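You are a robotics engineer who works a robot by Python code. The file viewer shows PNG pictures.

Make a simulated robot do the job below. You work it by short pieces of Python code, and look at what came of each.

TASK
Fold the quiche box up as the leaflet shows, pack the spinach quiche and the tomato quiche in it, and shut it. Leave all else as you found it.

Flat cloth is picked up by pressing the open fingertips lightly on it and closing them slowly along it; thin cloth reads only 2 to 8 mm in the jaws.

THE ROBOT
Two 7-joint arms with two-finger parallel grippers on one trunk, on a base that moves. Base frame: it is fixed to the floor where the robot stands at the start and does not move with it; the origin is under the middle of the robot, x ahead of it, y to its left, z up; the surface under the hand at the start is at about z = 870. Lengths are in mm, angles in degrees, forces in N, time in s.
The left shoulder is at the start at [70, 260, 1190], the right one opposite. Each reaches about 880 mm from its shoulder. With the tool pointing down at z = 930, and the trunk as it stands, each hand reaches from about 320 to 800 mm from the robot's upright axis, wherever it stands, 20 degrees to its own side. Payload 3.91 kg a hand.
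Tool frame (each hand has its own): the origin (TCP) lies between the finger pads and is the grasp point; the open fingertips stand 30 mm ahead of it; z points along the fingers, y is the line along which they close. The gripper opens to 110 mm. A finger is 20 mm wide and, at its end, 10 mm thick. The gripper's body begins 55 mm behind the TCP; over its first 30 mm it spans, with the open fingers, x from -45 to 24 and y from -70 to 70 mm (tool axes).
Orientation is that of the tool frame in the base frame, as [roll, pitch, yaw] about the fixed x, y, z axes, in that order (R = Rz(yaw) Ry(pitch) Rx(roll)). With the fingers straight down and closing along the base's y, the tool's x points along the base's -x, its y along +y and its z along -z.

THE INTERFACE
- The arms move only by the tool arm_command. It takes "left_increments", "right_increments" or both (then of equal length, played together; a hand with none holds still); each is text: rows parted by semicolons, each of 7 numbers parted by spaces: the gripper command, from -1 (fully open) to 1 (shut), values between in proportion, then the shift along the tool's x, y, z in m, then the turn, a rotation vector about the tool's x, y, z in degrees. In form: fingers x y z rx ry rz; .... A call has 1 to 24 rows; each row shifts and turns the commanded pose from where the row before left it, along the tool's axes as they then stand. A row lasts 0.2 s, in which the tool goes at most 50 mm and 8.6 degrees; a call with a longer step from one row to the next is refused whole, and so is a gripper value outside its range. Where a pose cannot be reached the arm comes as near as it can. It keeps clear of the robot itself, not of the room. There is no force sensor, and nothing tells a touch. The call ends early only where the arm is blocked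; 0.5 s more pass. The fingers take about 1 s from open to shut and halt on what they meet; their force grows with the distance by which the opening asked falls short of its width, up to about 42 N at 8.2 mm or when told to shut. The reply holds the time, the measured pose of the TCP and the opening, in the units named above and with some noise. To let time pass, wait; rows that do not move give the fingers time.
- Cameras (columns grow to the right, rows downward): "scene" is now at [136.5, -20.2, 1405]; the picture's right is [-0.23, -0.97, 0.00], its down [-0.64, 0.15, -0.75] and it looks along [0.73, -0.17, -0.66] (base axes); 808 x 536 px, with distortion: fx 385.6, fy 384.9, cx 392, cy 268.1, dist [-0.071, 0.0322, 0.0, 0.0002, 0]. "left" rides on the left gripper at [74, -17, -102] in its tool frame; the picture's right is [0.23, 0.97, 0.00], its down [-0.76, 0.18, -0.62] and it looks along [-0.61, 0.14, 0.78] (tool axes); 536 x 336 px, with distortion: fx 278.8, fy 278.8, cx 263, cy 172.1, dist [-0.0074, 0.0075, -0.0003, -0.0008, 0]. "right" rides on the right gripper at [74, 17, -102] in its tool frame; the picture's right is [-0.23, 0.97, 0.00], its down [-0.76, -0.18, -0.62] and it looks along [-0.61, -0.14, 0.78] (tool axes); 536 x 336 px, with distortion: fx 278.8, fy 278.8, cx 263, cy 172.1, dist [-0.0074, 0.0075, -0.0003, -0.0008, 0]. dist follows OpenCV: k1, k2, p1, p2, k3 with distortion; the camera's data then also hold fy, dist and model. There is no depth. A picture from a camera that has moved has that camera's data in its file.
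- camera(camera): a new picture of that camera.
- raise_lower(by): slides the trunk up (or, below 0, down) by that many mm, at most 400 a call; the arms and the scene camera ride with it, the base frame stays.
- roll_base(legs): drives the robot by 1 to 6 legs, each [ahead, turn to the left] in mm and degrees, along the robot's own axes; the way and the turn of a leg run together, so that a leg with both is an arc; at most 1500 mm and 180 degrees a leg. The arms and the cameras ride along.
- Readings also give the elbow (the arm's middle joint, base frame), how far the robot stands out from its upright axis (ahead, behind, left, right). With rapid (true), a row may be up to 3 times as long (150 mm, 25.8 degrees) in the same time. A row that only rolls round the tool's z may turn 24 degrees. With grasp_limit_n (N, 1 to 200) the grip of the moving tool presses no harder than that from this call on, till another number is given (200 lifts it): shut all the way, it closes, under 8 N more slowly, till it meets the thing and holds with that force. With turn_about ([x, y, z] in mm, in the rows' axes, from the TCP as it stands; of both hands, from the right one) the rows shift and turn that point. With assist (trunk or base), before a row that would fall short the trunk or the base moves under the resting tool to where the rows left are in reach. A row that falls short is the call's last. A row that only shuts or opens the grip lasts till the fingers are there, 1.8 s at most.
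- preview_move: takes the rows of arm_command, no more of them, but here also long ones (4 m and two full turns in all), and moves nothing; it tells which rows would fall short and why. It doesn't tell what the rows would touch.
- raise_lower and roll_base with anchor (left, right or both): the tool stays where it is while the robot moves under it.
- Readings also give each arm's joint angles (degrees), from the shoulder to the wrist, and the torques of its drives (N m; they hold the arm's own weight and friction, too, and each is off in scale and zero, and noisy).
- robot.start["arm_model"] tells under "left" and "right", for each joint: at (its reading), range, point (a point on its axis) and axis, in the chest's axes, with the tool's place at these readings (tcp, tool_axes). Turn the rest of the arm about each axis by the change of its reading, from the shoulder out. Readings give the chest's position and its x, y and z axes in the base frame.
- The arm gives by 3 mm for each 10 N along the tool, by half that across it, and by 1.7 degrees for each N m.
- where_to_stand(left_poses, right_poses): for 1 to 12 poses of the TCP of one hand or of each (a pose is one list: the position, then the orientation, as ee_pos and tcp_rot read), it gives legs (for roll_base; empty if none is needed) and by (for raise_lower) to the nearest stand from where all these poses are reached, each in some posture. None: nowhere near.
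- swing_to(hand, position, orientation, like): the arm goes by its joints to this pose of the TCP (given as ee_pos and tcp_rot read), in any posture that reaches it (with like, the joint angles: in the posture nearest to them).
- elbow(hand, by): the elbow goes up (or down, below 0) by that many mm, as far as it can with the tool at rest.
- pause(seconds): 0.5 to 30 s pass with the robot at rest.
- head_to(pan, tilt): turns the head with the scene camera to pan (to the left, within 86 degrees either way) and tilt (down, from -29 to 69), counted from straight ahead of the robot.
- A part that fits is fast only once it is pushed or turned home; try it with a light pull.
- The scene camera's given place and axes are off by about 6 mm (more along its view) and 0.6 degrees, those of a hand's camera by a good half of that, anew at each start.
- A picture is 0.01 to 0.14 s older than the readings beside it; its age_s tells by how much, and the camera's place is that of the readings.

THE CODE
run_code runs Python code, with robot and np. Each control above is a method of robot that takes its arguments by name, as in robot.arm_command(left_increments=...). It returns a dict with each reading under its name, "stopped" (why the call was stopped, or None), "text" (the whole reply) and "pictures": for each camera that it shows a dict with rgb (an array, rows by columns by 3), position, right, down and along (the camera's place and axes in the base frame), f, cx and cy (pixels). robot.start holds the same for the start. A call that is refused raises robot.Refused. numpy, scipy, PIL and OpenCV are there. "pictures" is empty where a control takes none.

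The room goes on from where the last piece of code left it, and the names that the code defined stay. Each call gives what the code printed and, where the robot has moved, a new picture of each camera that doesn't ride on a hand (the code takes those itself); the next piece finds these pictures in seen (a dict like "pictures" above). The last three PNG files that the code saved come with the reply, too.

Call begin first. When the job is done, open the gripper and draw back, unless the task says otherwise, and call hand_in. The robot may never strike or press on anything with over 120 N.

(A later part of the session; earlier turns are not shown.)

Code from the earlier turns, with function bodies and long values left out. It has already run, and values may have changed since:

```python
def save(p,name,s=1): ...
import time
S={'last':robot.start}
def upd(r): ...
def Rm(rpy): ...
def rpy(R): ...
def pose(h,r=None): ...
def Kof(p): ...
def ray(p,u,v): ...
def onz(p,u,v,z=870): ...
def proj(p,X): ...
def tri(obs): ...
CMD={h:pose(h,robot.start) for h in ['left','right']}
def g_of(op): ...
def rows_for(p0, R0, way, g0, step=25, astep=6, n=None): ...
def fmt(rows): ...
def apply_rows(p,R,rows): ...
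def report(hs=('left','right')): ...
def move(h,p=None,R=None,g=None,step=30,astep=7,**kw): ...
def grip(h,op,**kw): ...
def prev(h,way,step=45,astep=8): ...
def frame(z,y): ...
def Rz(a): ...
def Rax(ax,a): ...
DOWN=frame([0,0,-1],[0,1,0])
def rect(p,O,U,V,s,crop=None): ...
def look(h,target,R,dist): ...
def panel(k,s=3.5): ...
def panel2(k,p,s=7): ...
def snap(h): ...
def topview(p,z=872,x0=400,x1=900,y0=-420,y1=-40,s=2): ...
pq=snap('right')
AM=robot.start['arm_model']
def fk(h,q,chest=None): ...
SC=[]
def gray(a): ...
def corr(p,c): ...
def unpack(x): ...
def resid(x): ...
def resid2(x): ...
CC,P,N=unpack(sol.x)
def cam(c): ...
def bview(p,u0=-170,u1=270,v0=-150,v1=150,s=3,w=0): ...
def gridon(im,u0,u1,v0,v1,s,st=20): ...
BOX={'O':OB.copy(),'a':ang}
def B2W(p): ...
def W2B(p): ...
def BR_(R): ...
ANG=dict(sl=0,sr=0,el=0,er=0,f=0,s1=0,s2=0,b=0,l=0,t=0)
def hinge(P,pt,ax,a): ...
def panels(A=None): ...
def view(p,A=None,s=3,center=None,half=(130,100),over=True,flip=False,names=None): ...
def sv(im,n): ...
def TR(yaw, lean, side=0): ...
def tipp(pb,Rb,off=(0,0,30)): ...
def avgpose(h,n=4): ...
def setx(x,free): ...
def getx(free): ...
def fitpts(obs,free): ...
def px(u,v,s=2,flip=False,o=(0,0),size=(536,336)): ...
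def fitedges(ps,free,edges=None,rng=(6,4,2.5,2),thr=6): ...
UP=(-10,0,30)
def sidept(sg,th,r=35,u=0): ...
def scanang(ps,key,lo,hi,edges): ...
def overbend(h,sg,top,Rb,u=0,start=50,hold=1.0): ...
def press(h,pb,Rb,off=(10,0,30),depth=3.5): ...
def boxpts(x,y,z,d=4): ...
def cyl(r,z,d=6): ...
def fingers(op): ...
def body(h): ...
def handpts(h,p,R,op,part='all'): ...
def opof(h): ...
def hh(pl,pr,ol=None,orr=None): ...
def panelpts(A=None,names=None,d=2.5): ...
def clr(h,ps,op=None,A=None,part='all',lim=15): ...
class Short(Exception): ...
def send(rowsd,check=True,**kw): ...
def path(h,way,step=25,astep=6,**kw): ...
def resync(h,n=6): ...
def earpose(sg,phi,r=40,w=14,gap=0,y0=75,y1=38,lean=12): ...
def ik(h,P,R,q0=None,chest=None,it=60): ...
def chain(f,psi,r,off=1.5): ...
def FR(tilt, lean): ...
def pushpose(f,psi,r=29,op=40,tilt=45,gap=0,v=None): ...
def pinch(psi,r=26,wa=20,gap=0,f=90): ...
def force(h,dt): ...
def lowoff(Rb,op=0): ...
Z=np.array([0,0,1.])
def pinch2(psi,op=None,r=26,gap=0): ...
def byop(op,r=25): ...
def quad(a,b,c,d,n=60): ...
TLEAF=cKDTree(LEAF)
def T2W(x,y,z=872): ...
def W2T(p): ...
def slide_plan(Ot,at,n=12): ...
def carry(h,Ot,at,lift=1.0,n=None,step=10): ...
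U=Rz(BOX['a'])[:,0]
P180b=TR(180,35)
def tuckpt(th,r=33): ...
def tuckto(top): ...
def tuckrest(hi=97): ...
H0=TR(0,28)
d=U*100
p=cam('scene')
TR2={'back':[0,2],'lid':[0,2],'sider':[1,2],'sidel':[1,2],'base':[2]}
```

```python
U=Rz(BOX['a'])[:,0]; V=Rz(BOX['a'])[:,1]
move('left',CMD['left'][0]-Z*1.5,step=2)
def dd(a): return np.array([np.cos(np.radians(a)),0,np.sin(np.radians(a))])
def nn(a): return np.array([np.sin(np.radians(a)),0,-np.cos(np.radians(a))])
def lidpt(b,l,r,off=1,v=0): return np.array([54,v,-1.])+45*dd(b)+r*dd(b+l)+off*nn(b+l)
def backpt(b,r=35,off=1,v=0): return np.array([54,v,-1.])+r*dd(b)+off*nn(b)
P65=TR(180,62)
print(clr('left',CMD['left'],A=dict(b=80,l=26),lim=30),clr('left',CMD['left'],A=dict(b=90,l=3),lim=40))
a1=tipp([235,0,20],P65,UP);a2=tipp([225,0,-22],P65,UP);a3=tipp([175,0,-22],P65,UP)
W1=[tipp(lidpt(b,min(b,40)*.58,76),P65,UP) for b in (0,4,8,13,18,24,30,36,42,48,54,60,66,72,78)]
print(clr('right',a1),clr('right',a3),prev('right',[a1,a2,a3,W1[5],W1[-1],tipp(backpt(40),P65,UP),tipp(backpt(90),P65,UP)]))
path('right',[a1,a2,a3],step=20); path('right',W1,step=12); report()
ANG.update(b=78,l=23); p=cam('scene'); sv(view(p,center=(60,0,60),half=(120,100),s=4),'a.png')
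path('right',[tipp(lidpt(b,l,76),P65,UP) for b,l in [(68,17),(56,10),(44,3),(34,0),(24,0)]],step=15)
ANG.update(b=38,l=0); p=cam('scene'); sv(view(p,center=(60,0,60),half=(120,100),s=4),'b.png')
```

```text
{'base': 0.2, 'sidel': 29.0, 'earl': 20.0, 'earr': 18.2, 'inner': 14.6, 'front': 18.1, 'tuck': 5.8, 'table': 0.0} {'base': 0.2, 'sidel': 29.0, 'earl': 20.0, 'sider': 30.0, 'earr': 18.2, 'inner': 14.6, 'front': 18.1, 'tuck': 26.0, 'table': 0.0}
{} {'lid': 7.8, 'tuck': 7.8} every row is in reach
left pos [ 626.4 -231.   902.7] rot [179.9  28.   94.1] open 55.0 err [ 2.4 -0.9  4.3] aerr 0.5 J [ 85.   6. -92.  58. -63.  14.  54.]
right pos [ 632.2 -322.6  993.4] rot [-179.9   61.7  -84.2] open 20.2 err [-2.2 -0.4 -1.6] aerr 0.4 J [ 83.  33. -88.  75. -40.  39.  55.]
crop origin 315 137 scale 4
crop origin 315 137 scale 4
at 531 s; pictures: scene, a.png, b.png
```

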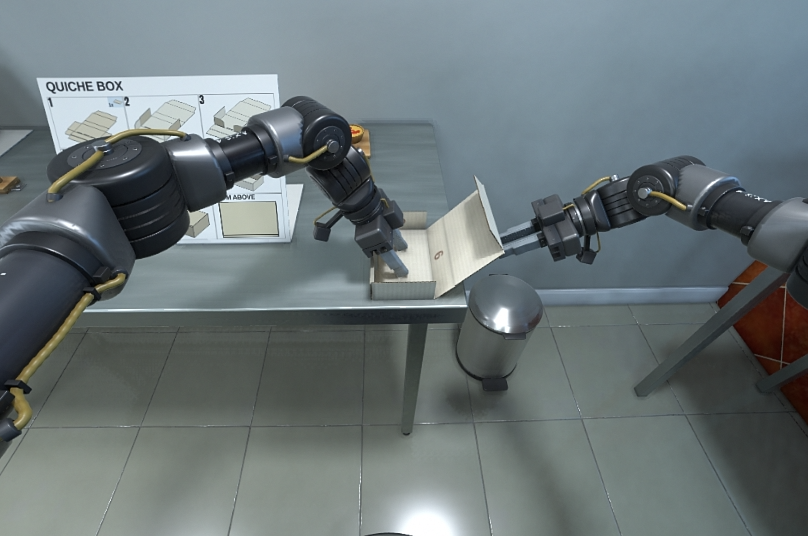

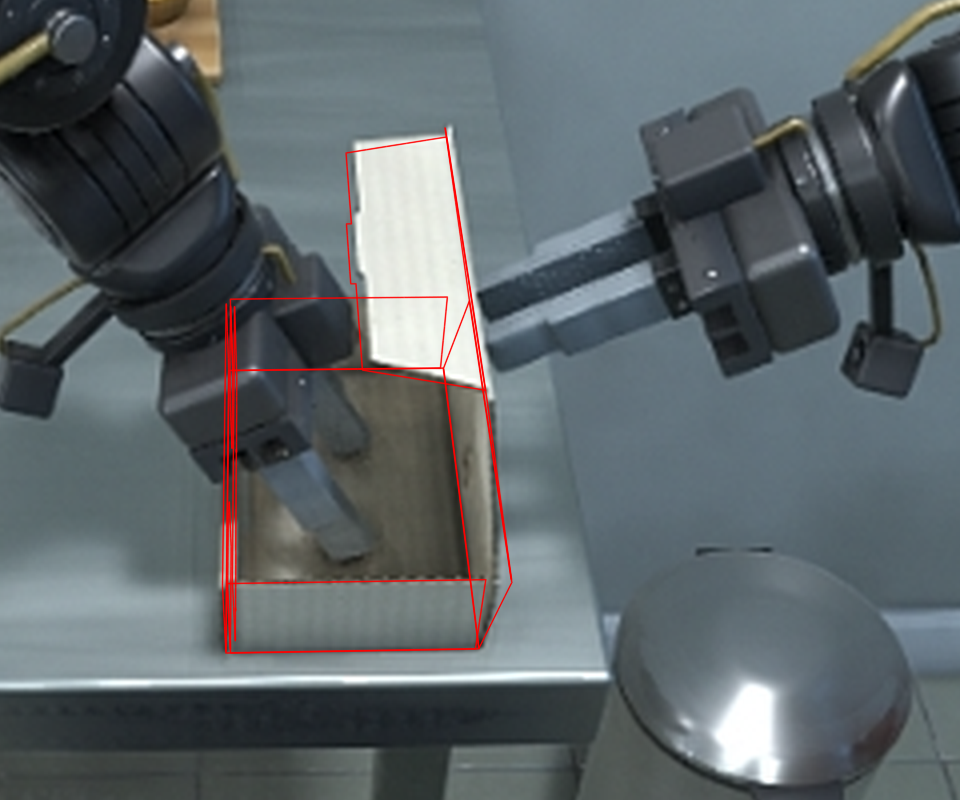

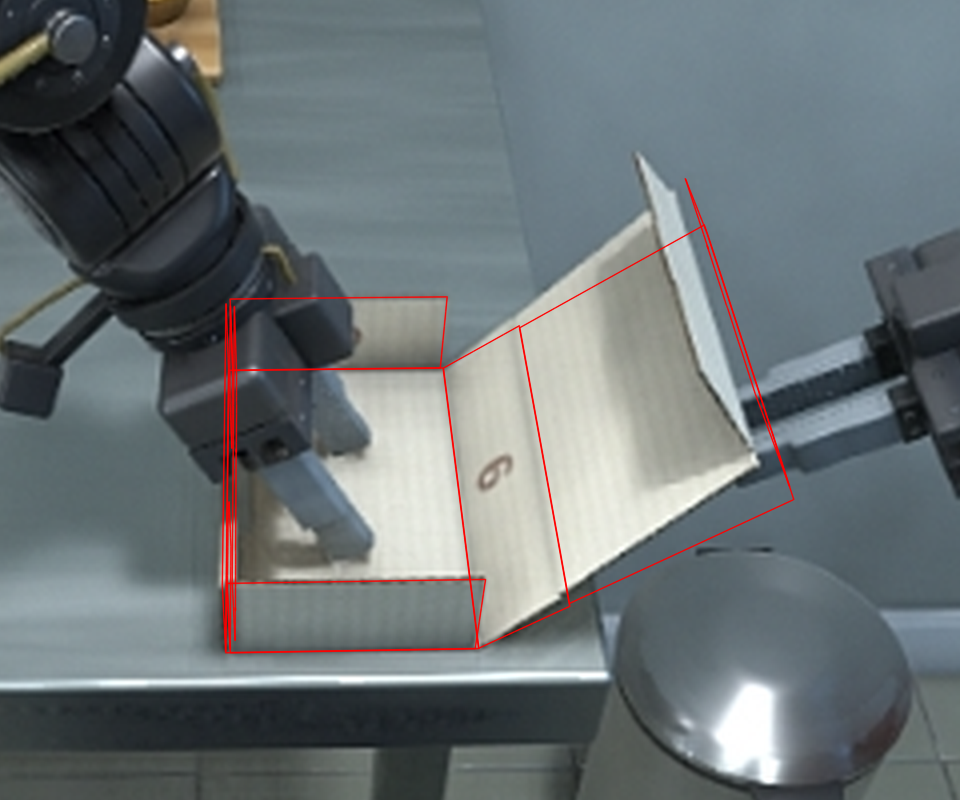

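```python
ANG.update(b=45,l=2)
a1=tipp([125,0,32],P65,UP); W2=[tipp(backpt(b,37),P65,UP) for b in (40,48,56,64,72,80,86,90)]
print(clr('right',a1),clr('right',W2[0]))
path('right',[a1]+W2,step=10); _,t1=avgpose('right',4); report()
ANG.update(b=90,l=0); p=cam('scene'); sv(view(p,center=(40,0,60),half=(100,100),s=5),'a.png')
for b in (93,96):
    path('right',[tipp(backpt(b,37),P65,UP)],step=3); pp,t2=avgpose('right',4); print(b,pp-CMD['right'][0],force('right',t2-t1))
p=cam('scene'); sv(view(p,center=(40,0,60),half=(100,100),s=5),'b.png');sv(view(cam('left'),s=2,flip=True),'c.png')
```

```text
{} {'back': 4.9, 'lid': 3.8, 'tuck': 4.3, 'table': 6.4}
left pos [ 626.4 -231.1  902.7] rot [179.9  27.9  94.1] open 55.0 err [ 2.4 -1.   4.3] aerr 0.5 J [ 85.   6. -92.  58. -62.  14.  54.]
right pos [ 633.2 -327.7  911.4] rot [-179.8   61.6  -84.1] open 20.1 err [-1.8 -0.1 -1.9] aerr 0.5 J [ 76.  31. -91.  68. -36.  40.  48.]
crop origin 324 137 scale 5
93 [-1.5 -1.9 -1.8] [1.9 5.1 0.1]
96 [-1.1 -3.6 -1.7] [ 2.   9.2 -0.5]
crop origin 323 137 scale 5
at 541 s; pictures: scene, a.png, b.png, c.png
```

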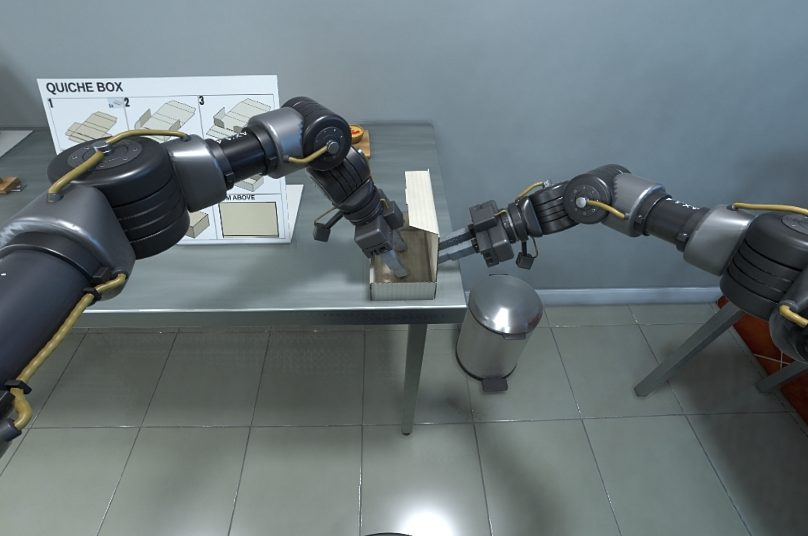

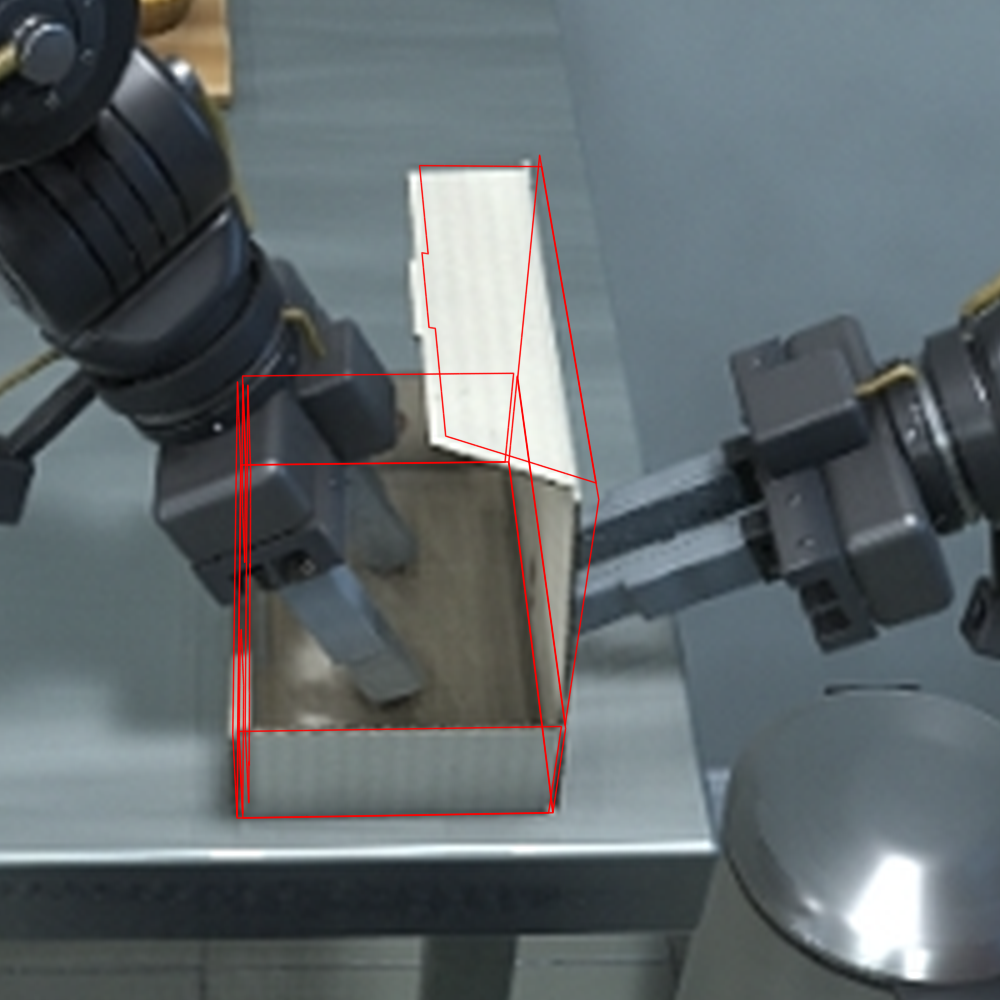

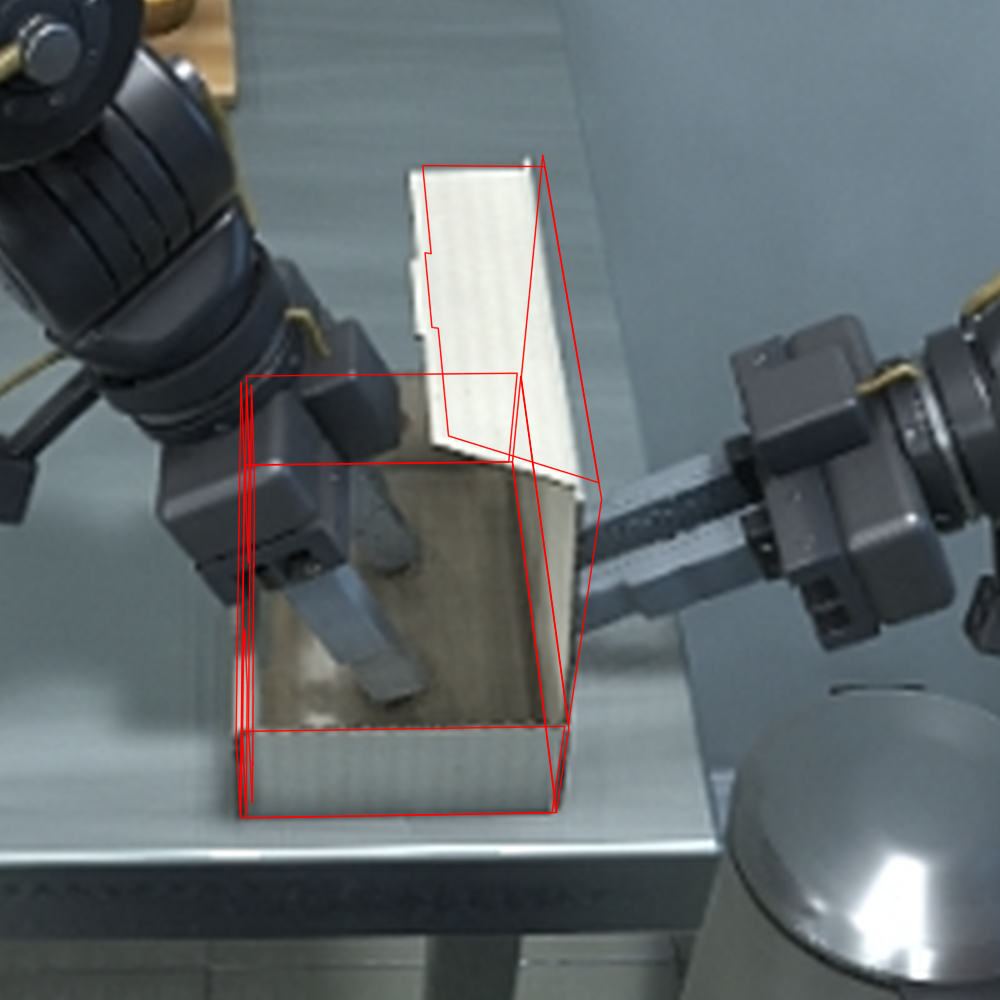

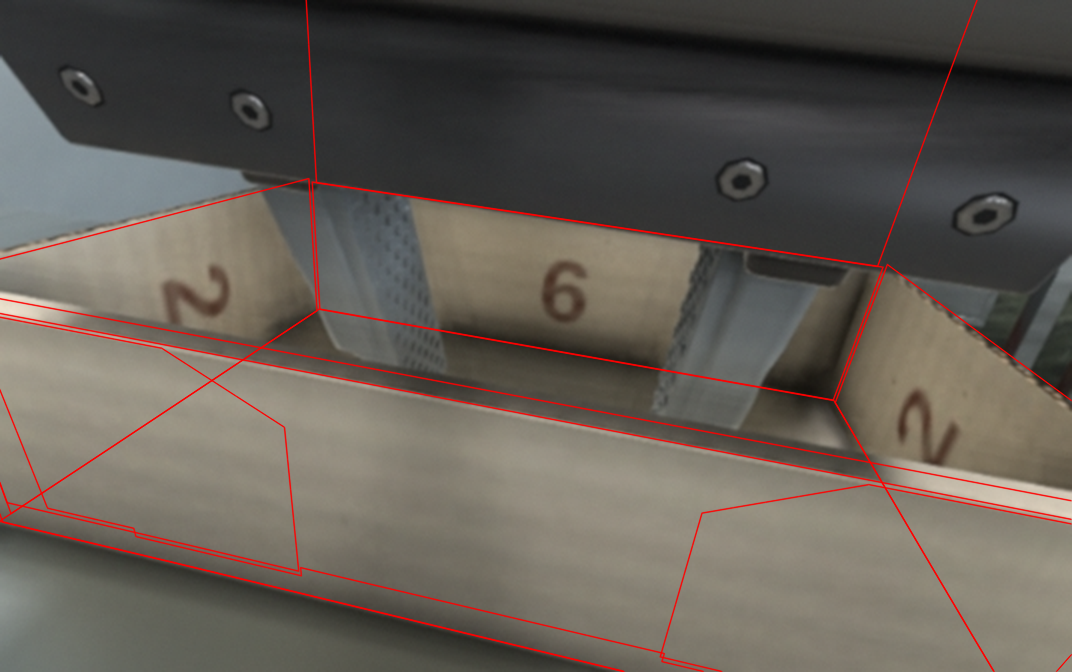

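```python
path('right',[tipp(backpt(b,37),P65,UP) for b in (88,80,70,60,50,42)]+[tipp([150,0,35],P65,UP)],step=8)
path('right',[tipp([250,0,70],P65,UP),(*tipp([260,-60,160],TR(180,25)),g_of(110))])
path('left',[(CMD['left'][0]+Z*15,),(CMD['left'][0]+Z*70,),tipp([-80,-90,170],TR(0,20))],step=15)
p=cam('scene'); ANG.update(b=58,l=2)
scanang([p],'b',40,80,{'lid':[0,2],'tuck':[0,1,3,5,6],'back':[0,2]}); 
OPEN={'lid':[0,2],'tuck':[0,1,3,5,6],'sider':[0,1,2],'sidel':[1,2]}
fitedges([p],['x','y','a','b','l','t'],OPEN,rng=(4,3,2)); sv(view(p,center=(40,0,60),half=(100,100),s=5),'a.png')
```

```text
b 65.0 score 842 median 247
edgefit {'x': np.float64(625.1), 'y': np.float64(-242.0), 'a': np.float64(-84.4), 'b': np.float64(67.2), 'l': np.float64(-0.2), 't': np.float64(74.9)} n 150 inl 137
crop origin 324 138 scale 5
at 552 s; pictures: scene, a.png
```

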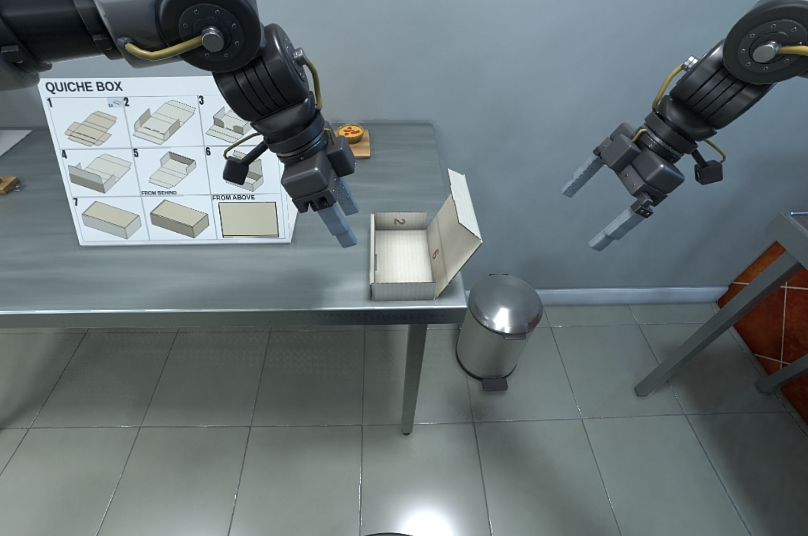

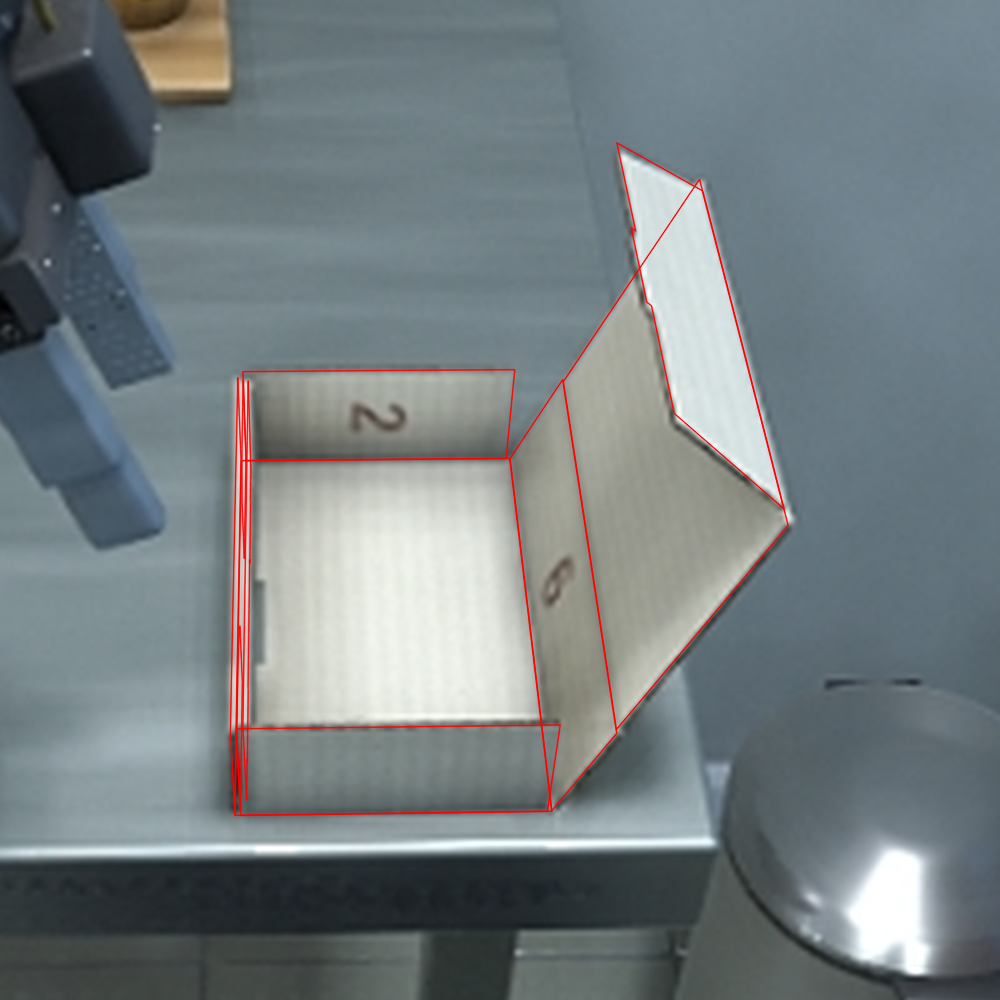

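```python
R=Rz(120)@Rax([0,1,0],-35)@DOWN; pt=np.array([330,-680,1000.]); print(prev('right',[(pt,R)]))
path('right',[(pt,R)],step=30); report(['right'])
pS=cam('right'); sv(view(pS,s=2,flip=True,over=False),'a.png')
print(S['last']['text'][-420:])
```

```text
every row is in reach
right pos [ 328.1 -678.2 1000.8] rot [-179.9   34.8  -60.2] open 110.1 err [-1.9  1.8  0.8] aerr 0.3 J [ 137.   85. -133.  121.  -85.   40.   12.]
85, 9.03, 0.1, 0.1, 0.25, -0.08]
right_elbow: [170.1, -894.8, 1224.7]
right joints allow a turn about the tool's z of: [160.0, -180.0]
trunk travel left (down, up): [-700.0, 240.0]
robot x, y, heading: [-3.0, -273.6, 4.6]
stands out: [593.0, 284.0, 431.0, 707.0]
chest position: [-3.4, -270.5, 1197.4]
chest axes: [[0.9969, 0.0782, -0.0001], [-0.0782, 0.9969, 0.0002], [0.0001, -0.0002, 1.0]]
head pan, tilt: [0.0, 48.1]
at 556 s; pictures: scene, a.png
```

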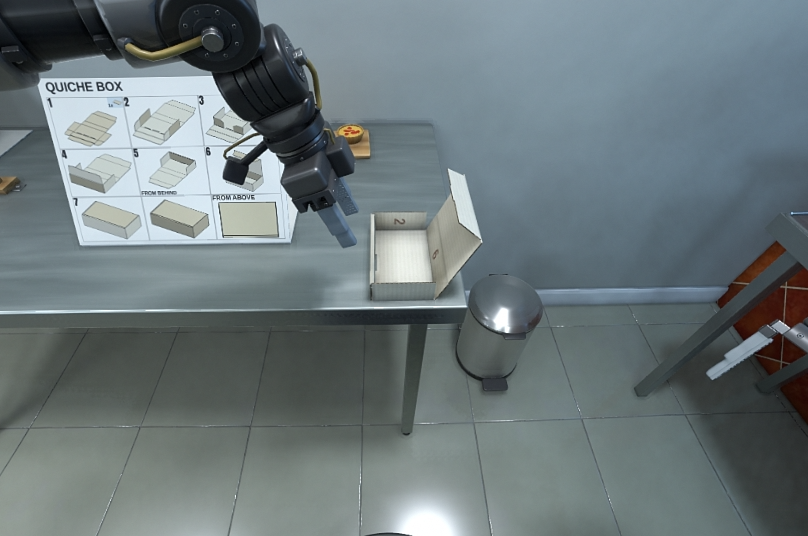

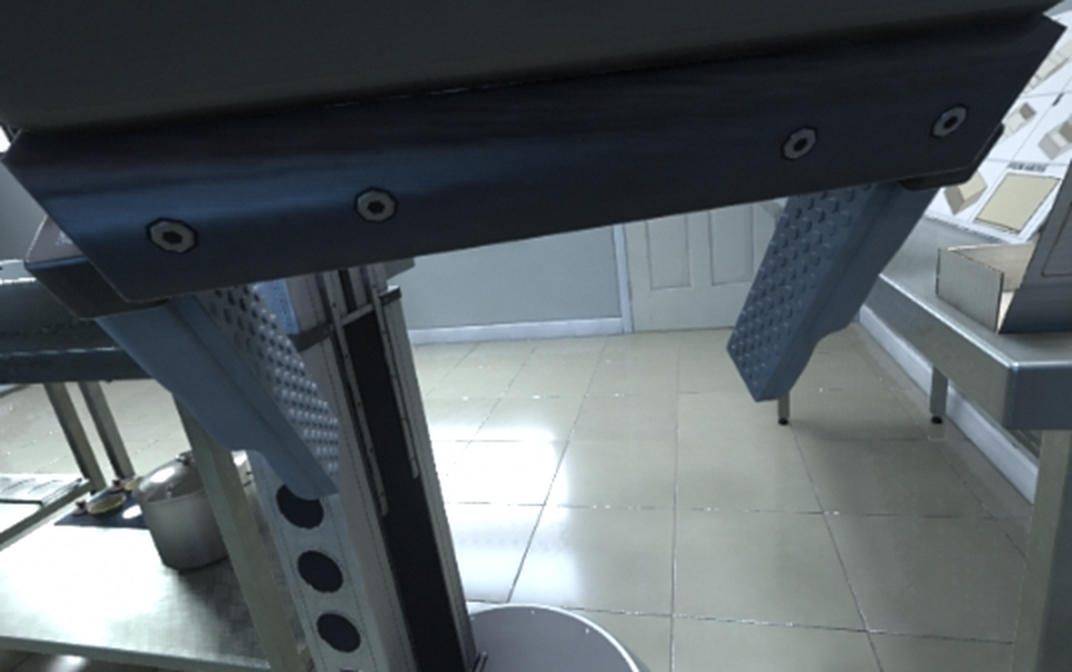

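```python
def W2R(p):
    x,y,hd=S['last']['robot x, y, heading']; return (np.array(p,float)-[x,y,0])@Rz(hd)
for (u,v) in [(440,480),(400,290),(413,262),(385,510)]:
    o,d=ray(pS,*px(u,v,2,True)); o2=W2R(o); d2=W2R(o+d)-o2
    print([(o2+d2*(yy-o2[1])/d2[1]).round() for yy in (-60,60)])
R=Rz(40)@Rax([0,1,0],-35)@DOWN; pt=np.array([760,-330,1160.]); print(prev('right',[(np.array([500,-560,1150.]),Rz(70)@Rax([0,1,0],-25)@DOWN),(pt,R)]))
path('right',[(np.array([500,-560,1150.]),Rz(70)@Rax([0,1,0],-25)@DOWN),(pt,R)],step=35); report(['right'])
upd(robot.pause(seconds=.5)); pq2=cam('right'); sv(view(pq2,s=3,flip=True,over=False),'a.png')
pq1=corr(pq,CC['right']); sv(view(pq1,s=3,flip=True,over=False)[650:1000,200:1000],'b.png')
```

```text
[array([ 41., -60., 715.]), array([-32.,  60., 634.])]
[array([ 42., -60., 934.]), array([-31.,  60., 907.])]
[array([ 62., -60., 960.]), array([ -5.,  60., 940.])]
[array([-40., -60., 672.]), array([-132.,   60.,  580.])]
every row is in reach
right pos [ 759.3 -329.1 1160.7] rot [ 180.    35.1 -140. ] open 110.1 err [-0.7  0.9  0.7] aerr 0.1 J [ 117.   12. -116.   57.  -50.   24.  113.]
at 560 s; pictures: scene, a.png, b.png
```

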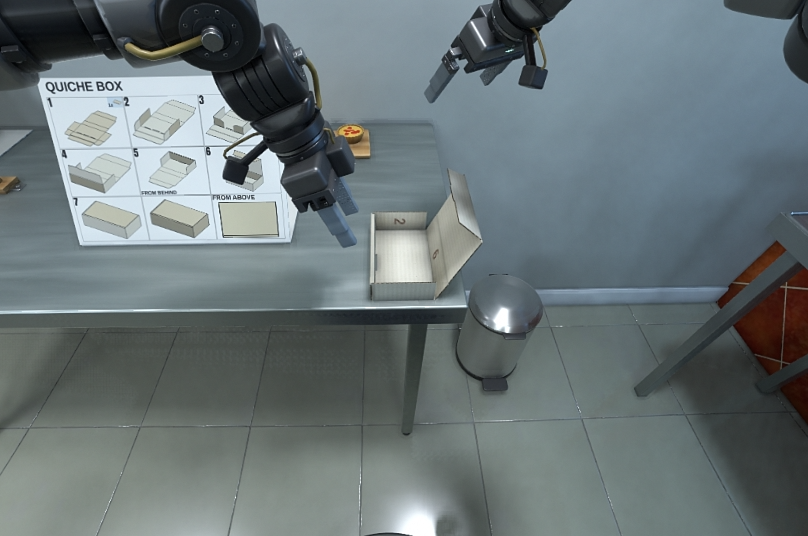

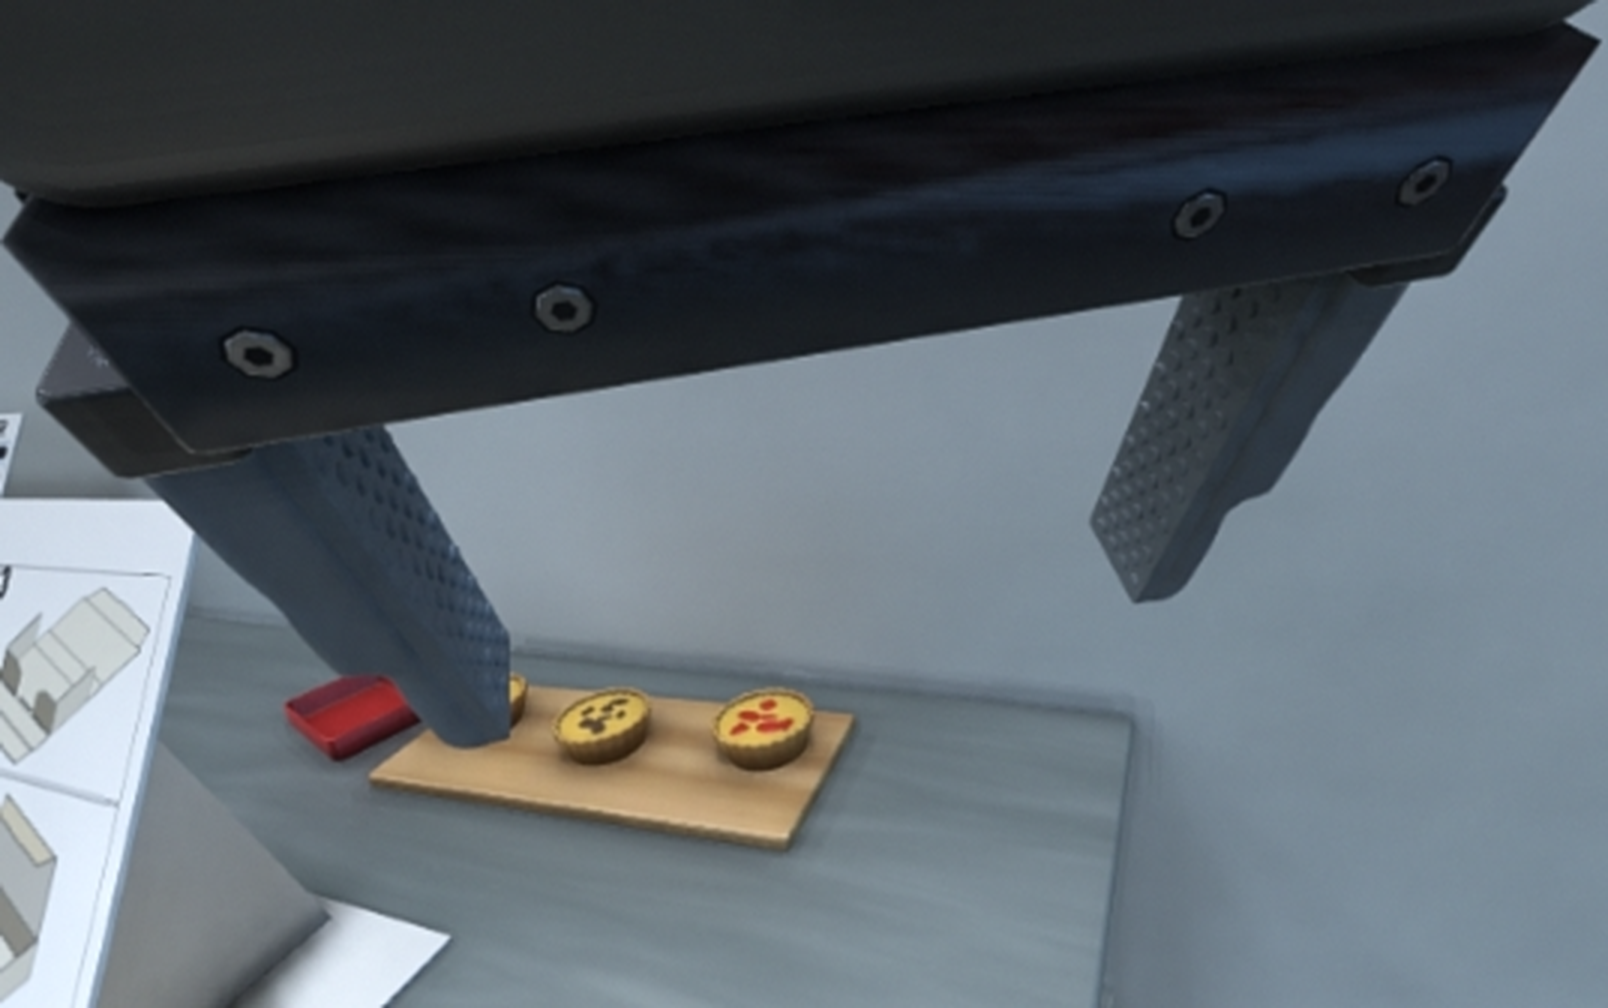

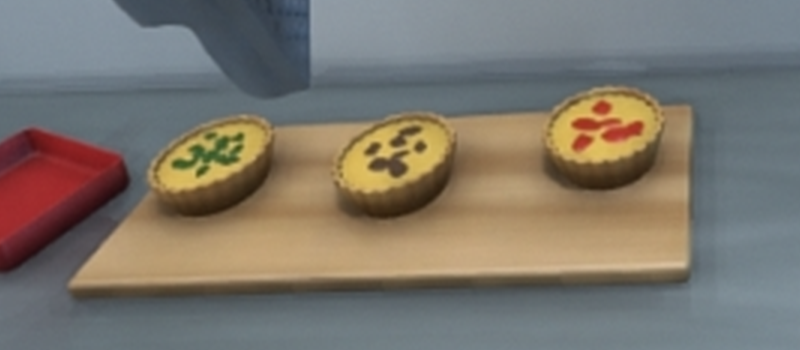

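```python
p=cam('scene')
tom,e=tri([(pq1,*px(803,775,3,True)),(pq2,*px(764,717,3,True)),(corr(SC[0],CC['scene']),350.5,128.5)]);print(tom,e)
mus,e=tri([(pq1,*px(595,805,3,True)),(pq2,*px(602,715,3,True)),(corr(SC[0],CC['scene']),303.5,133)]);print(mus,e)
spin=onz(pq1,*px(412,806,3,True),z=(tom[2]+mus[2])/2);print(spin)
print('diam',np.linalg.norm(onz(pq1,*px(743,785,3,True),z=tom[2])-onz(pq1,*px(863,768,3,True),z=tom[2])))
print('board',tri([(pq1,*px(891,921,3,True)),(pq2,*px(788,840,3,True))]),tri([(pq1,*px(271,936,3,True)),(pq2,*px(371,774,3,True))]))
print('table back',onz(pq2,*px(1131,714,3,True),z=870),'leg',onz(p,406.5,433,0),onz(p,416,324,820))
print(robot.where_to_stand(right_poses=[[spin[0],spin[1],925,*rpy(Rz(40)@DOWN)],[tom[0],tom[1],925,*rpy(Rz(20)@DOWN)]])['text'])
print(robot.where_to_stand(left_poses=[[spin[0],spin[1],925,*rpy(Rz(-20)@DOWN)],[tom[0],tom[1],925,*rpy(Rz(-20)@DOWN)]])['text'])
_,_,pts,_=fk('right',S['last']['right_joint angles']); print(np.linalg.norm(np.diff(pts,axis=0),axis=1), pts, S['last']['right_elbow'])
for j4 in (2,10,20,30,45):
    q=np.array(S['last']['right_joint angles']);q[3]=j4;_,_,pts,_=fk('right',q);print(j4,np.linalg.norm(pts[5]-pts[1]))
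```

```text
[1046.1  -86.3  900.6] [1.8197119039225855, 1.5223307290468269, 2.4131359874970797]
[1009.3   26.   902.9] [1.430542415842795, 1.881378384033289, 1.6001141146669848]
[999.  144.3 901.8]
diam 68.34376797211486
board (array([ 974.5, -144.4,  876.1]), [0.835406318859997, 0.8354063188601462]) (array([926.6, 182.6, 875.7]), [1.2142459084743455, 1.214245908474222])
table back [1167.9 -297.5  870. ] leg [ 605.4 -287.8    0. ] [ 524.6 -277.5  820. ]
legs: [[0.0, 35.5], [645.2, 0.0], [0.0, -35.5]]
by: 0.0
legs: [[0.0, 26.6], [503.1, 0.0], [0.0, -56.6]]
by: 0.0
[ 72.4 113.5 266.8 234.1  77.5  55. ] [[  81.9 -452.2 1196.9]
 [  87.6 -524.3 1196.8]
 [ 188.1 -540.2 1247. ]
 [ 431.9 -549.4 1354.9]
 [ 618.2 -408.3 1368.2]
 [ 675.5 -397.9 1317.1]
 [ 699.7 -377.7 1272.1]] [434.7, -547.8, 1356.1]
2 663.5608585758675
10 665.5211718794665
20 663.5452496862281
30 656.6683918642765
45 637.2998829087559
at 560 s; pictures: scene
```

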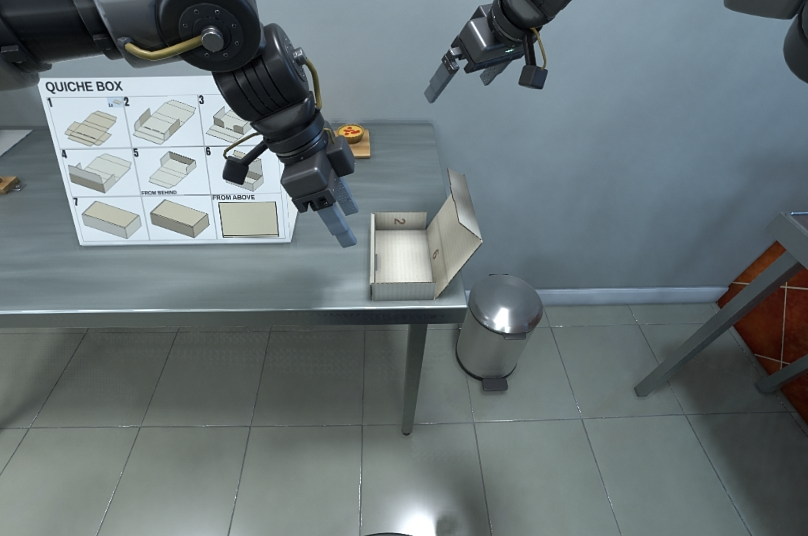

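```python
LEG=np.array([605,-288.])
def armclr(h,q,chest,T=TLEAF):
    P,R,pts,_=fk(h,q,chest); m=1e9
    for a,b,r in ((pts[1],pts[3],72),(pts[3],pts[4],62),(pts[4],pts[5],62)):
        m=min(m,T.query(np.linspace(a,b,12))[0].min()-r)
    return m,T.query(handpts(h,P,R,90)[::6])[0].min(),pts[3]
def GRw(az,lean): return Rz(az)@Rax([0,1,0],-lean)@DOWN
t0=time.time(); res=[]
sh={'left':np.array([70,260,0]),'right':np.array([70,-260,0])}
for h,hds in (('left',(-30,-45,-60)),('right',(30,45,60))):
  for hd in hds:
    for bx in (200,250,300,350):
      for by in range(-500,301,50):
        if np.linalg.norm(LEG-[bx,by])<284+25+45: continue
        if W2T([bx,by,0])[0]>-150: continue
        for cz in (1280,1410):
          chest=(np.array([bx,by,cz]),Rz(hd)); s_=chest[0]+chest[1]@sh[h]
          best=[]
          for Qc in (spin,tom):
            az=np.degrees(np.arctan2(*(Qc-s_)[[1,0]])); b=None
            for lean in (0,15,30):
              R=GRw(az,lean); tip=np.array([Qc[0],Qc[1],886.]); wr=tip-R[:,2]*220
              D=np.linalg.norm(wr-s_)
              if D>640: continue
              c=TLEAF.query(np.linspace(s_,wr,25))[0].min()-65
              b=(lean,round(az),round(D),round(c)); break
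            best.append(b)
          if all(best) and min(b[3] for b in best)>10: res.append((h,hd,bx,by,cz,best,round(np.linalg.norm(BOX['O'][:2]-s_[:2]))))
res.sort(key=lambda r:-min(b[3] for b in r[5])+max(b[0] for b in r[5]))
print(len(res))
for r in res[:30]: print(r)
```

```text
57
('left', -60, 350, 50, 1410, [(0, 4, 494, 42), (0, -25, 570, 50)], 362)
('left', -60, 350, 0, 1410, [(0, 11, 499, 40), (0, -20, 554, 51)], 312)
('right', 60, 350, 50, 1410, [(0, 23, 520, 38), (0, -9, 536, 59)], 223)
('left', -45, 350, 50, 1410, [(0, -6, 517, 37), (0, -30, 616, 45)], 428)
('right', 60, 350, 0, 1410, [(0, 29, 538, 37), (0, -2, 532, 69)], 173)
('left', -45, 350, 0, 1410, [(0, 1, 515, 36), (0, -25, 596, 44)], 379)
('right', 60, 300, 250, 1410, [(0, -5, 535, 33), (0, -29, 632, 40)], 428)
('left', -60, 300, 100, 1410, [(0, -3, 534, 32), (0, -28, 628, 40)], 416)
('right', 45, 350, 50, 1410, [(0, 29, 563, 32), (0, 0, 554, 67)], 163)
('right', 60, 300, 200, 1410, [(0, 2, 534, 32), (0, -24, 613, 39)], 378)
('left', -60, 300, 50, 1410, [(0, 3, 534, 31), (0, -23, 609, 39)], 367)
('left', -60, 300, 0, 1410, [(0, 10, 539, 30), (0, -18, 594, 40)], 318)
('right', 45, 350, 0, 1410, [(0, 34, 586, 30), (0, 6, 556, 78)], 115)
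('right', 60, 300, 150, 1410, [(0, 8, 538, 30), (0, -19, 597, 40)], 329)
('left', -60, 300, -50, 1410, [(0, 16, 548, 29), (0, -12, 583, 45)], 269)
('right', 60, 300, 100, 1410, [(0, 15, 546, 29), (0, -14, 585, 44)], 280)
('left', -60, 300, -100, 1410, [(0, 22, 562, 28), (0, -7, 576, 52)], 221)
('right', 60, 300, 50, 1410, [(0, 20, 558, 28), (0, -8, 577, 50)], 232)
('right', 60, 300, 0, 1410, [(0, 26, 575, 27), (0, -2, 573, 60)], 184)
('left', -45, 300, 0, 1410, [(0, 1, 556, 26), (0, -23, 636, 34)], 387)
('right', 45, 300, 250, 1410, [(0, 4, 557, 26), (0, -21, 629, 34)], 369)
('right', 60, 300, -50, 1410, [(0, 31, 595, 26), (0, 4, 574, 71)], 139)
('left', -45, 300, -50, 1410, [(0, 7, 559, 25), (0, -18, 620, 34)], 339)
('right', 45, 300, 200, 1410, [(0, 10, 562, 25), (0, -17, 615, 35)], 321)
('right', 60, 300, -100, 1410, [(0, 36, 619, 25), (0, 10, 579, 84)], 97)
('left', -45, 300, -100, 1410, [(0, 13, 567, 24), (0, -13, 608, 38)], 291)
('right', 45, 300, 150, 1410, [(0, 15, 571, 24), (0, -11, 605, 41)], 273)
('right', 45, 300, 100, 1410, [(0, 21, 584, 23), (0, -6, 598, 48)], 227)
('right', 30, 350, 50, 1410, [(0, 32, 619, 22), (0, 6, 592, 73)], 132)
('right', 45, 300, 50, 1410, [(0, 26, 601, 22), (0, 0, 596, 59)], 182)
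at 560 s; pictures: none, as the robot has not moved
```

```python
def R2W(p):
    x,y,hd=S['last']['robot x, y, heading']; return Rz(hd)@np.array(p,float)+[x,y,0]
hd=S['last']['robot x, y, heading'][2]
path('right',[(R2W([450,-270,1130]),Rz(hd+45)@DOWN)],step=35)
path('left',[(CMD['left'][0]+Z*40,),(R2W([450,230,1130]),Rz(hd-45)@DOWN,g_of(92))],step=35); report()
r=upd(robot.raise_lower(by=215)); print(r['stopped'],r['chest position'],r['stands out'],r['left_ee_pos'],r['right_ee_pos'])
r=upd(robot.roll_base(legs=[[0,35.7],[300,0]])); print(r['stopped'],r['robot x, y, heading'])
```

```text
left pos [ 429.2  -10.5 1128.7] rot [-180.     0.1  139.6] open 92.0 err [ 2.1 -2.2 -1.3] aerr 0.1 J [ 136.   31. -116.  117.  -72.   34.  128.]
right pos [ 467.8 -504.3 1131.9] rot [-179.7   -0.1 -130.5] open 110.1 err [0.6 2.3 1.9] aerr 0.3 J [ 139.   36. -120.  118.  -73.   34.  121.]
None [-1.9, -271.6, 1405.2] [508.0, 284.0, 507.0, 538.0] [430.5, -9.7, 1344.6] [466.2, -504.8, 1345.9]
None [227.6, -80.2, 39.9]
at 573 s; pictures: scene
```

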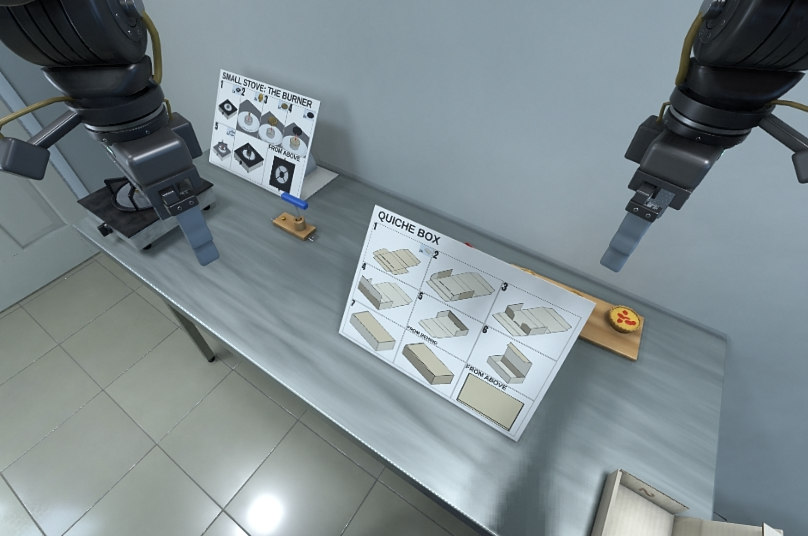

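```python
r=upd(robot.roll_base(legs=[[120,0],[0,-90]])); print(r['stopped'],r['robot x, y, heading'])
resync('left');resync('right'); report()
upd(robot.head_to(pan=35,tilt=52))
def armcheck(h):
    r=S['last']; chest=(np.array(r['chest position']),np.array(r['chest axes']).T)
    a,b,e=armclr(h,r[h+'_joint angles'],chest); print(h,'arm-leaflet %.0f hand-leaflet %.0f'%(a,b),'elbow',e.round())
Rg=GRw(-10,0)
for Qc in (spin,tom):
    print(prev('left',[(np.array([820,80,1300.]),Rg),(np.array([Qc[0],Qc[1],1250]),Rg),(np.array([Qc[0],Qc[1],1000]),Rg),(np.array([Qc[0],Qc[1],915]),Rg)]))
```

```text
None [318.1, -5.6, -49.4]
left pos [ 782.3 -201.1 1343.5] rot [179.9   0.1  85.4] open 92.0 err [-0. -0.  0.] aerr 0.1 J [ 136.   31. -116.  117.  -72.   34.  128.]
right pos [ 402.5 -520.4 1346.9] rot [-179.7   -0.1  175.4] open 110.1 err [0. 0. 0.] aerr 0.0 J [ 139.   36. -120.  118.  -74.   34.  121.]
left hand would fall short: row 1, 2, 3, 4 (row 1: joint 3, 7 at its end (1 is at the shoulder); short by 117.0 mm and 35.0 degrees; another posture of the arm reaches the last pose; with assist the robot looks for a place from which the rows are in reach)
left hand would fall short: row 1, 2 (row 1: joint 3, 7 at its end (1 is at the shoulder); short by 117.0 mm and 35.0 degrees; another posture of the arm reaches the last pose; with assist the robot looks for a place from which the rows are in reach)
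at 586 s; pictures: scene
```

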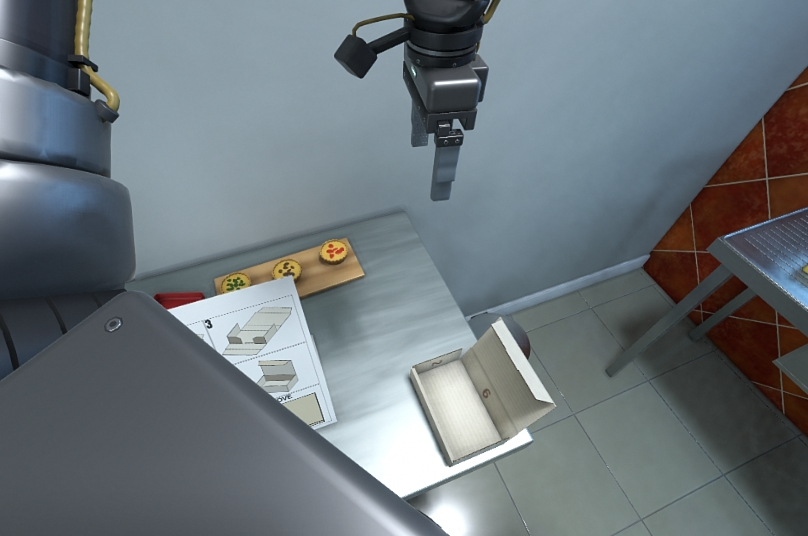

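```python
Rg=GRw(-55,0)
way=[(np.array([900,-50,1260.]),Rg),(np.array([spin[0],spin[1],1200]),Rg),(np.array([spin[0],spin[1],1050]),Rg),(np.array([spin[0],spin[1],915]),Rg)]
print(prev('left',way))
path('left',way[:2],step=30); report(['left']); armcheck('left')
for z in (1130,1070,1020):
    move('left',[spin[0],spin[1],z],step=20); report(['left']); armcheck('left')
upd(robot.pause(seconds=.5)); pv1=cam('left'); sv(view(pv1,s=3,flip=True,over=False),'a.png')
```

```text
left hand would fall short: row 2, 3 (row 2: joint 3, 5 at its end (1 is at the shoulder); short by 122.0 mm and 0.0 degrees; another posture of the arm reaches the last pose; with assist the robot looks for a place from which the rows are in reach)
Traceback (most recent call last):
  File "code62", line 5, in <module>
    path('left',way[:2],step=30); report(['left']); armcheck('left')
    ~~~~^^^^^^^^^^^^^^^^^^^^^^^^
  File "code26", line 29, in path
    return send({h:rows},**kw)
  File "code26", line 11, in send
    if 'every row is in reach' not in tx: raise Short(tx)
                                          ^^^^^^^^^^^^^^^
Short: left hand would fall short: row 11, 12, 13, 14, 15 (row 11: joint 3, 5 at its end (1 is at the shoulder); short by 11.0 mm and 0.0 degrees; another posture of the arm reaches the last pose; with assist the robot looks for a place from which the rows are in reach)
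at 586 s; pictures: scene
```

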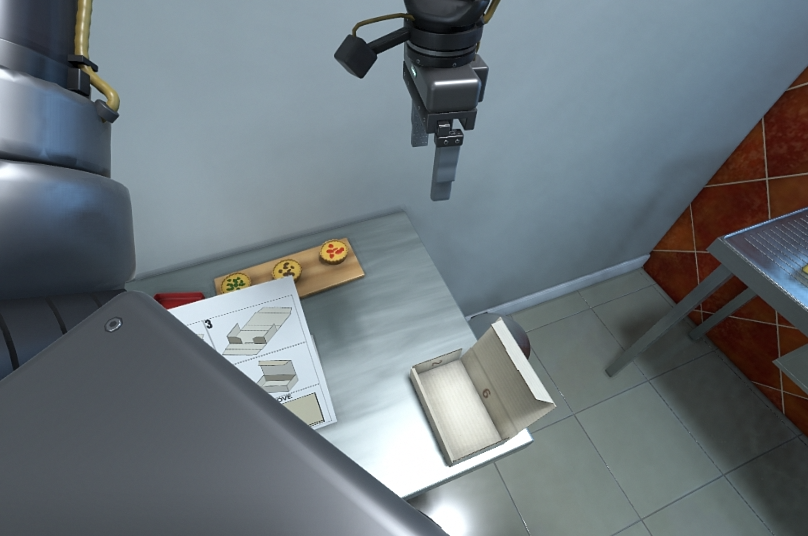

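```python
rng_=np.random.default_rng(0)
def chest_now():
    r=S['last']; return (np.array(r['chest position']),np.array(r['chest axes']).T)
def sols(h,P,R,chest=None,n=25):
    chest=chest or chest_now(); rg=np.array(AM[h]['range']); out=[]
    for i in range(n):
        q0=rng_.uniform(rg[:,0],rg[:,1]) if i else np.array(S['last'][h+'_joint angles'])
        q,e,m=ik(h,np.array(P,float),R,q0,chest,it=45)
        if e<1: a,b,el=armclr(h,q,chest); out.append((q.round(0),round(m),round(a),el.round()))
    return out
for z in (915,1050):
    print('z',z)
    for s_ in sorted(sols('left',[spin[0],spin[1],z],Rg),key=lambda s:s[0][2]): print(*s_)
```

```text
z 915
[  89.   73. -145.   89.  -34.    1.  101.] 2 145 [ 915.  248. 1375.]
[  87.   74. -142.   89.  -35.    0.  100.] 5 145 [ 913.  251. 1372.]
[  67.   77. -114.   87.  -44.   -3.   94.] 33 147 [ 901.  274. 1350.]
[ 17.  75. -46.  84. -61. -12.  84.] 23 115 [ 872.  303. 1297.]
[  8.  72. -30.  83. -67. -15.  81.] 17 94 [ 862.  308. 1277.]
[ 62.  16. 105.  80.  78. -25. 168.] 4 44 [ 863.  -39. 1231.]
[ 83.  28. 136.  87.  47.  -4. 149.] 11 143 [ 916.   -6. 1341.]
[ 85.  30. 139.  88.  43.  -2. 147.] 8 146 [ 922.    5. 1353.]
[ 88.  33. 144.  88.  37.  -0. 143.] 3 146 [ 928.   20. 1368.]
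z 1050
[ 123.   88. -144.  101.  -69.   -3.   97.] 3 171 [ 876.  325. 1402.]
[  99.   88. -118.  101.  -71.   -3.   97.] 13 171 [ 875.  327. 1395.]
[  84.   89. -103.  101.  -71.   -4.   96.] 13 171 [ 874.  327. 1393.]
[ 31.  88. -48. 100. -74.  -5.  96.] 10 171 [ 873.  329. 1384.]
[ 22.  88. -38. 100. -75.  -5.  95.] 9 171 [ 872.  330. 1380.]
[-42. 121. -20. 105. -23.   9. 113.] 24 171 [ 907.  216. 1523.]
[-35. 110. -10. 104. -41.   6. 106.] 31 171 [ 897.  269. 1489.]
[-34. 108.  -8. 104. -44.   5. 105.] 32 171 [ 894.  279. 1479.]
[-33.  99.   3. 102. -59.   1. 100.] 25 171 [ 884.  310. 1437.]
[-41.  94.  17. 101. -66.  -1.  98.] 18 171 [ 879.  321. 1413.]
[-63.  92.  42. 101. -70.  -3.  97.] 3 171 [ 876.  325. 1400.]
[-64.  92.  44. 101. -70.  -3.  97.] 2 171 [ 876.  325. 1399.]
[ 84.  18. 103.  99.  80.  -7. 148.] 4 167 [ 896.  -60. 1362.]
[ 97.  22. 116. 102.  60.   1. 142.] 24 171 [ 908.  -38. 1433.]
[112.  30. 131. 105.  35.   7. 134.] 16 171 [ 917.   22. 1502.]
[125.  42. 145. 106.   9.  10. 124.] 2 171 [ 917.  106. 1537.]
at 586 s; pictures: none, as the robot has not moved
```

```python
way=[(np.array([900,-170,1200.]),GRw(-70,0)),(np.array([1000,-60,1080.]),Rg),(np.array([spin[0],spin[1],1020]),Rg),(np.array([spin[0],spin[1],915]),Rg)]
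print(prev('left',way))
path('left',way[:1],step=30); report(['left']); armcheck('left')
path('left',way[1:2],step=30); report(['left']); armcheck('left')
upd(robot.pause(seconds=.5)); pv0=cam('left')
move('left',[1000,50,1050],step=25); armcheck('left')
path('left',way[2:3],step=25); report(['left']); armcheck('left')
upd(robot.pause(seconds=.5)); pv1=cam('left'); sv(view(pv1,s=3,flip=True,over=False),'a.png'); sv(view(pv0,s=2,flip=True,over=False),'b.png')
```

```text
every row is in reach
left pos [ 901.2 -170.6 1200.2] rot [179.9  -0.1 110. ] open 92.0 err [ 1.2 -0.6  0.2] aerr 0.1 J [ 120.   42. -126.  108.  -69.   16.  132.]
left arm-leaflet 255 hand-leaflet 177 elbow [ 914.   56. 1538.]
left pos [ 998.3  -61.  1080.4] rot [179.9  -0.2 124.7] open 92.0 err [-1.7 -1.   0.4] aerr 0.4 J [ 103.   59. -124.   96.  -67.    5.  120.]
left arm-leaflet 180 hand-leaflet 119 elbow [ 938.  147. 1437.]
left arm-leaflet 164 hand-leaflet 123 elbow [ 916.  247. 1409.]
left pos [ 999.2  143.3 1020.3] rot [179.9  -0.1 124.8] open 92.0 err [ 0.2 -1.   0.3] aerr 0.2 J [ 103.   86. -130.   99.  -64.   -3.   96.]
left arm-leaflet 159 hand-leaflet 131 elbow [ 882.  316. 1391.]
at 596 s; pictures: scene, a.png, b.png
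```

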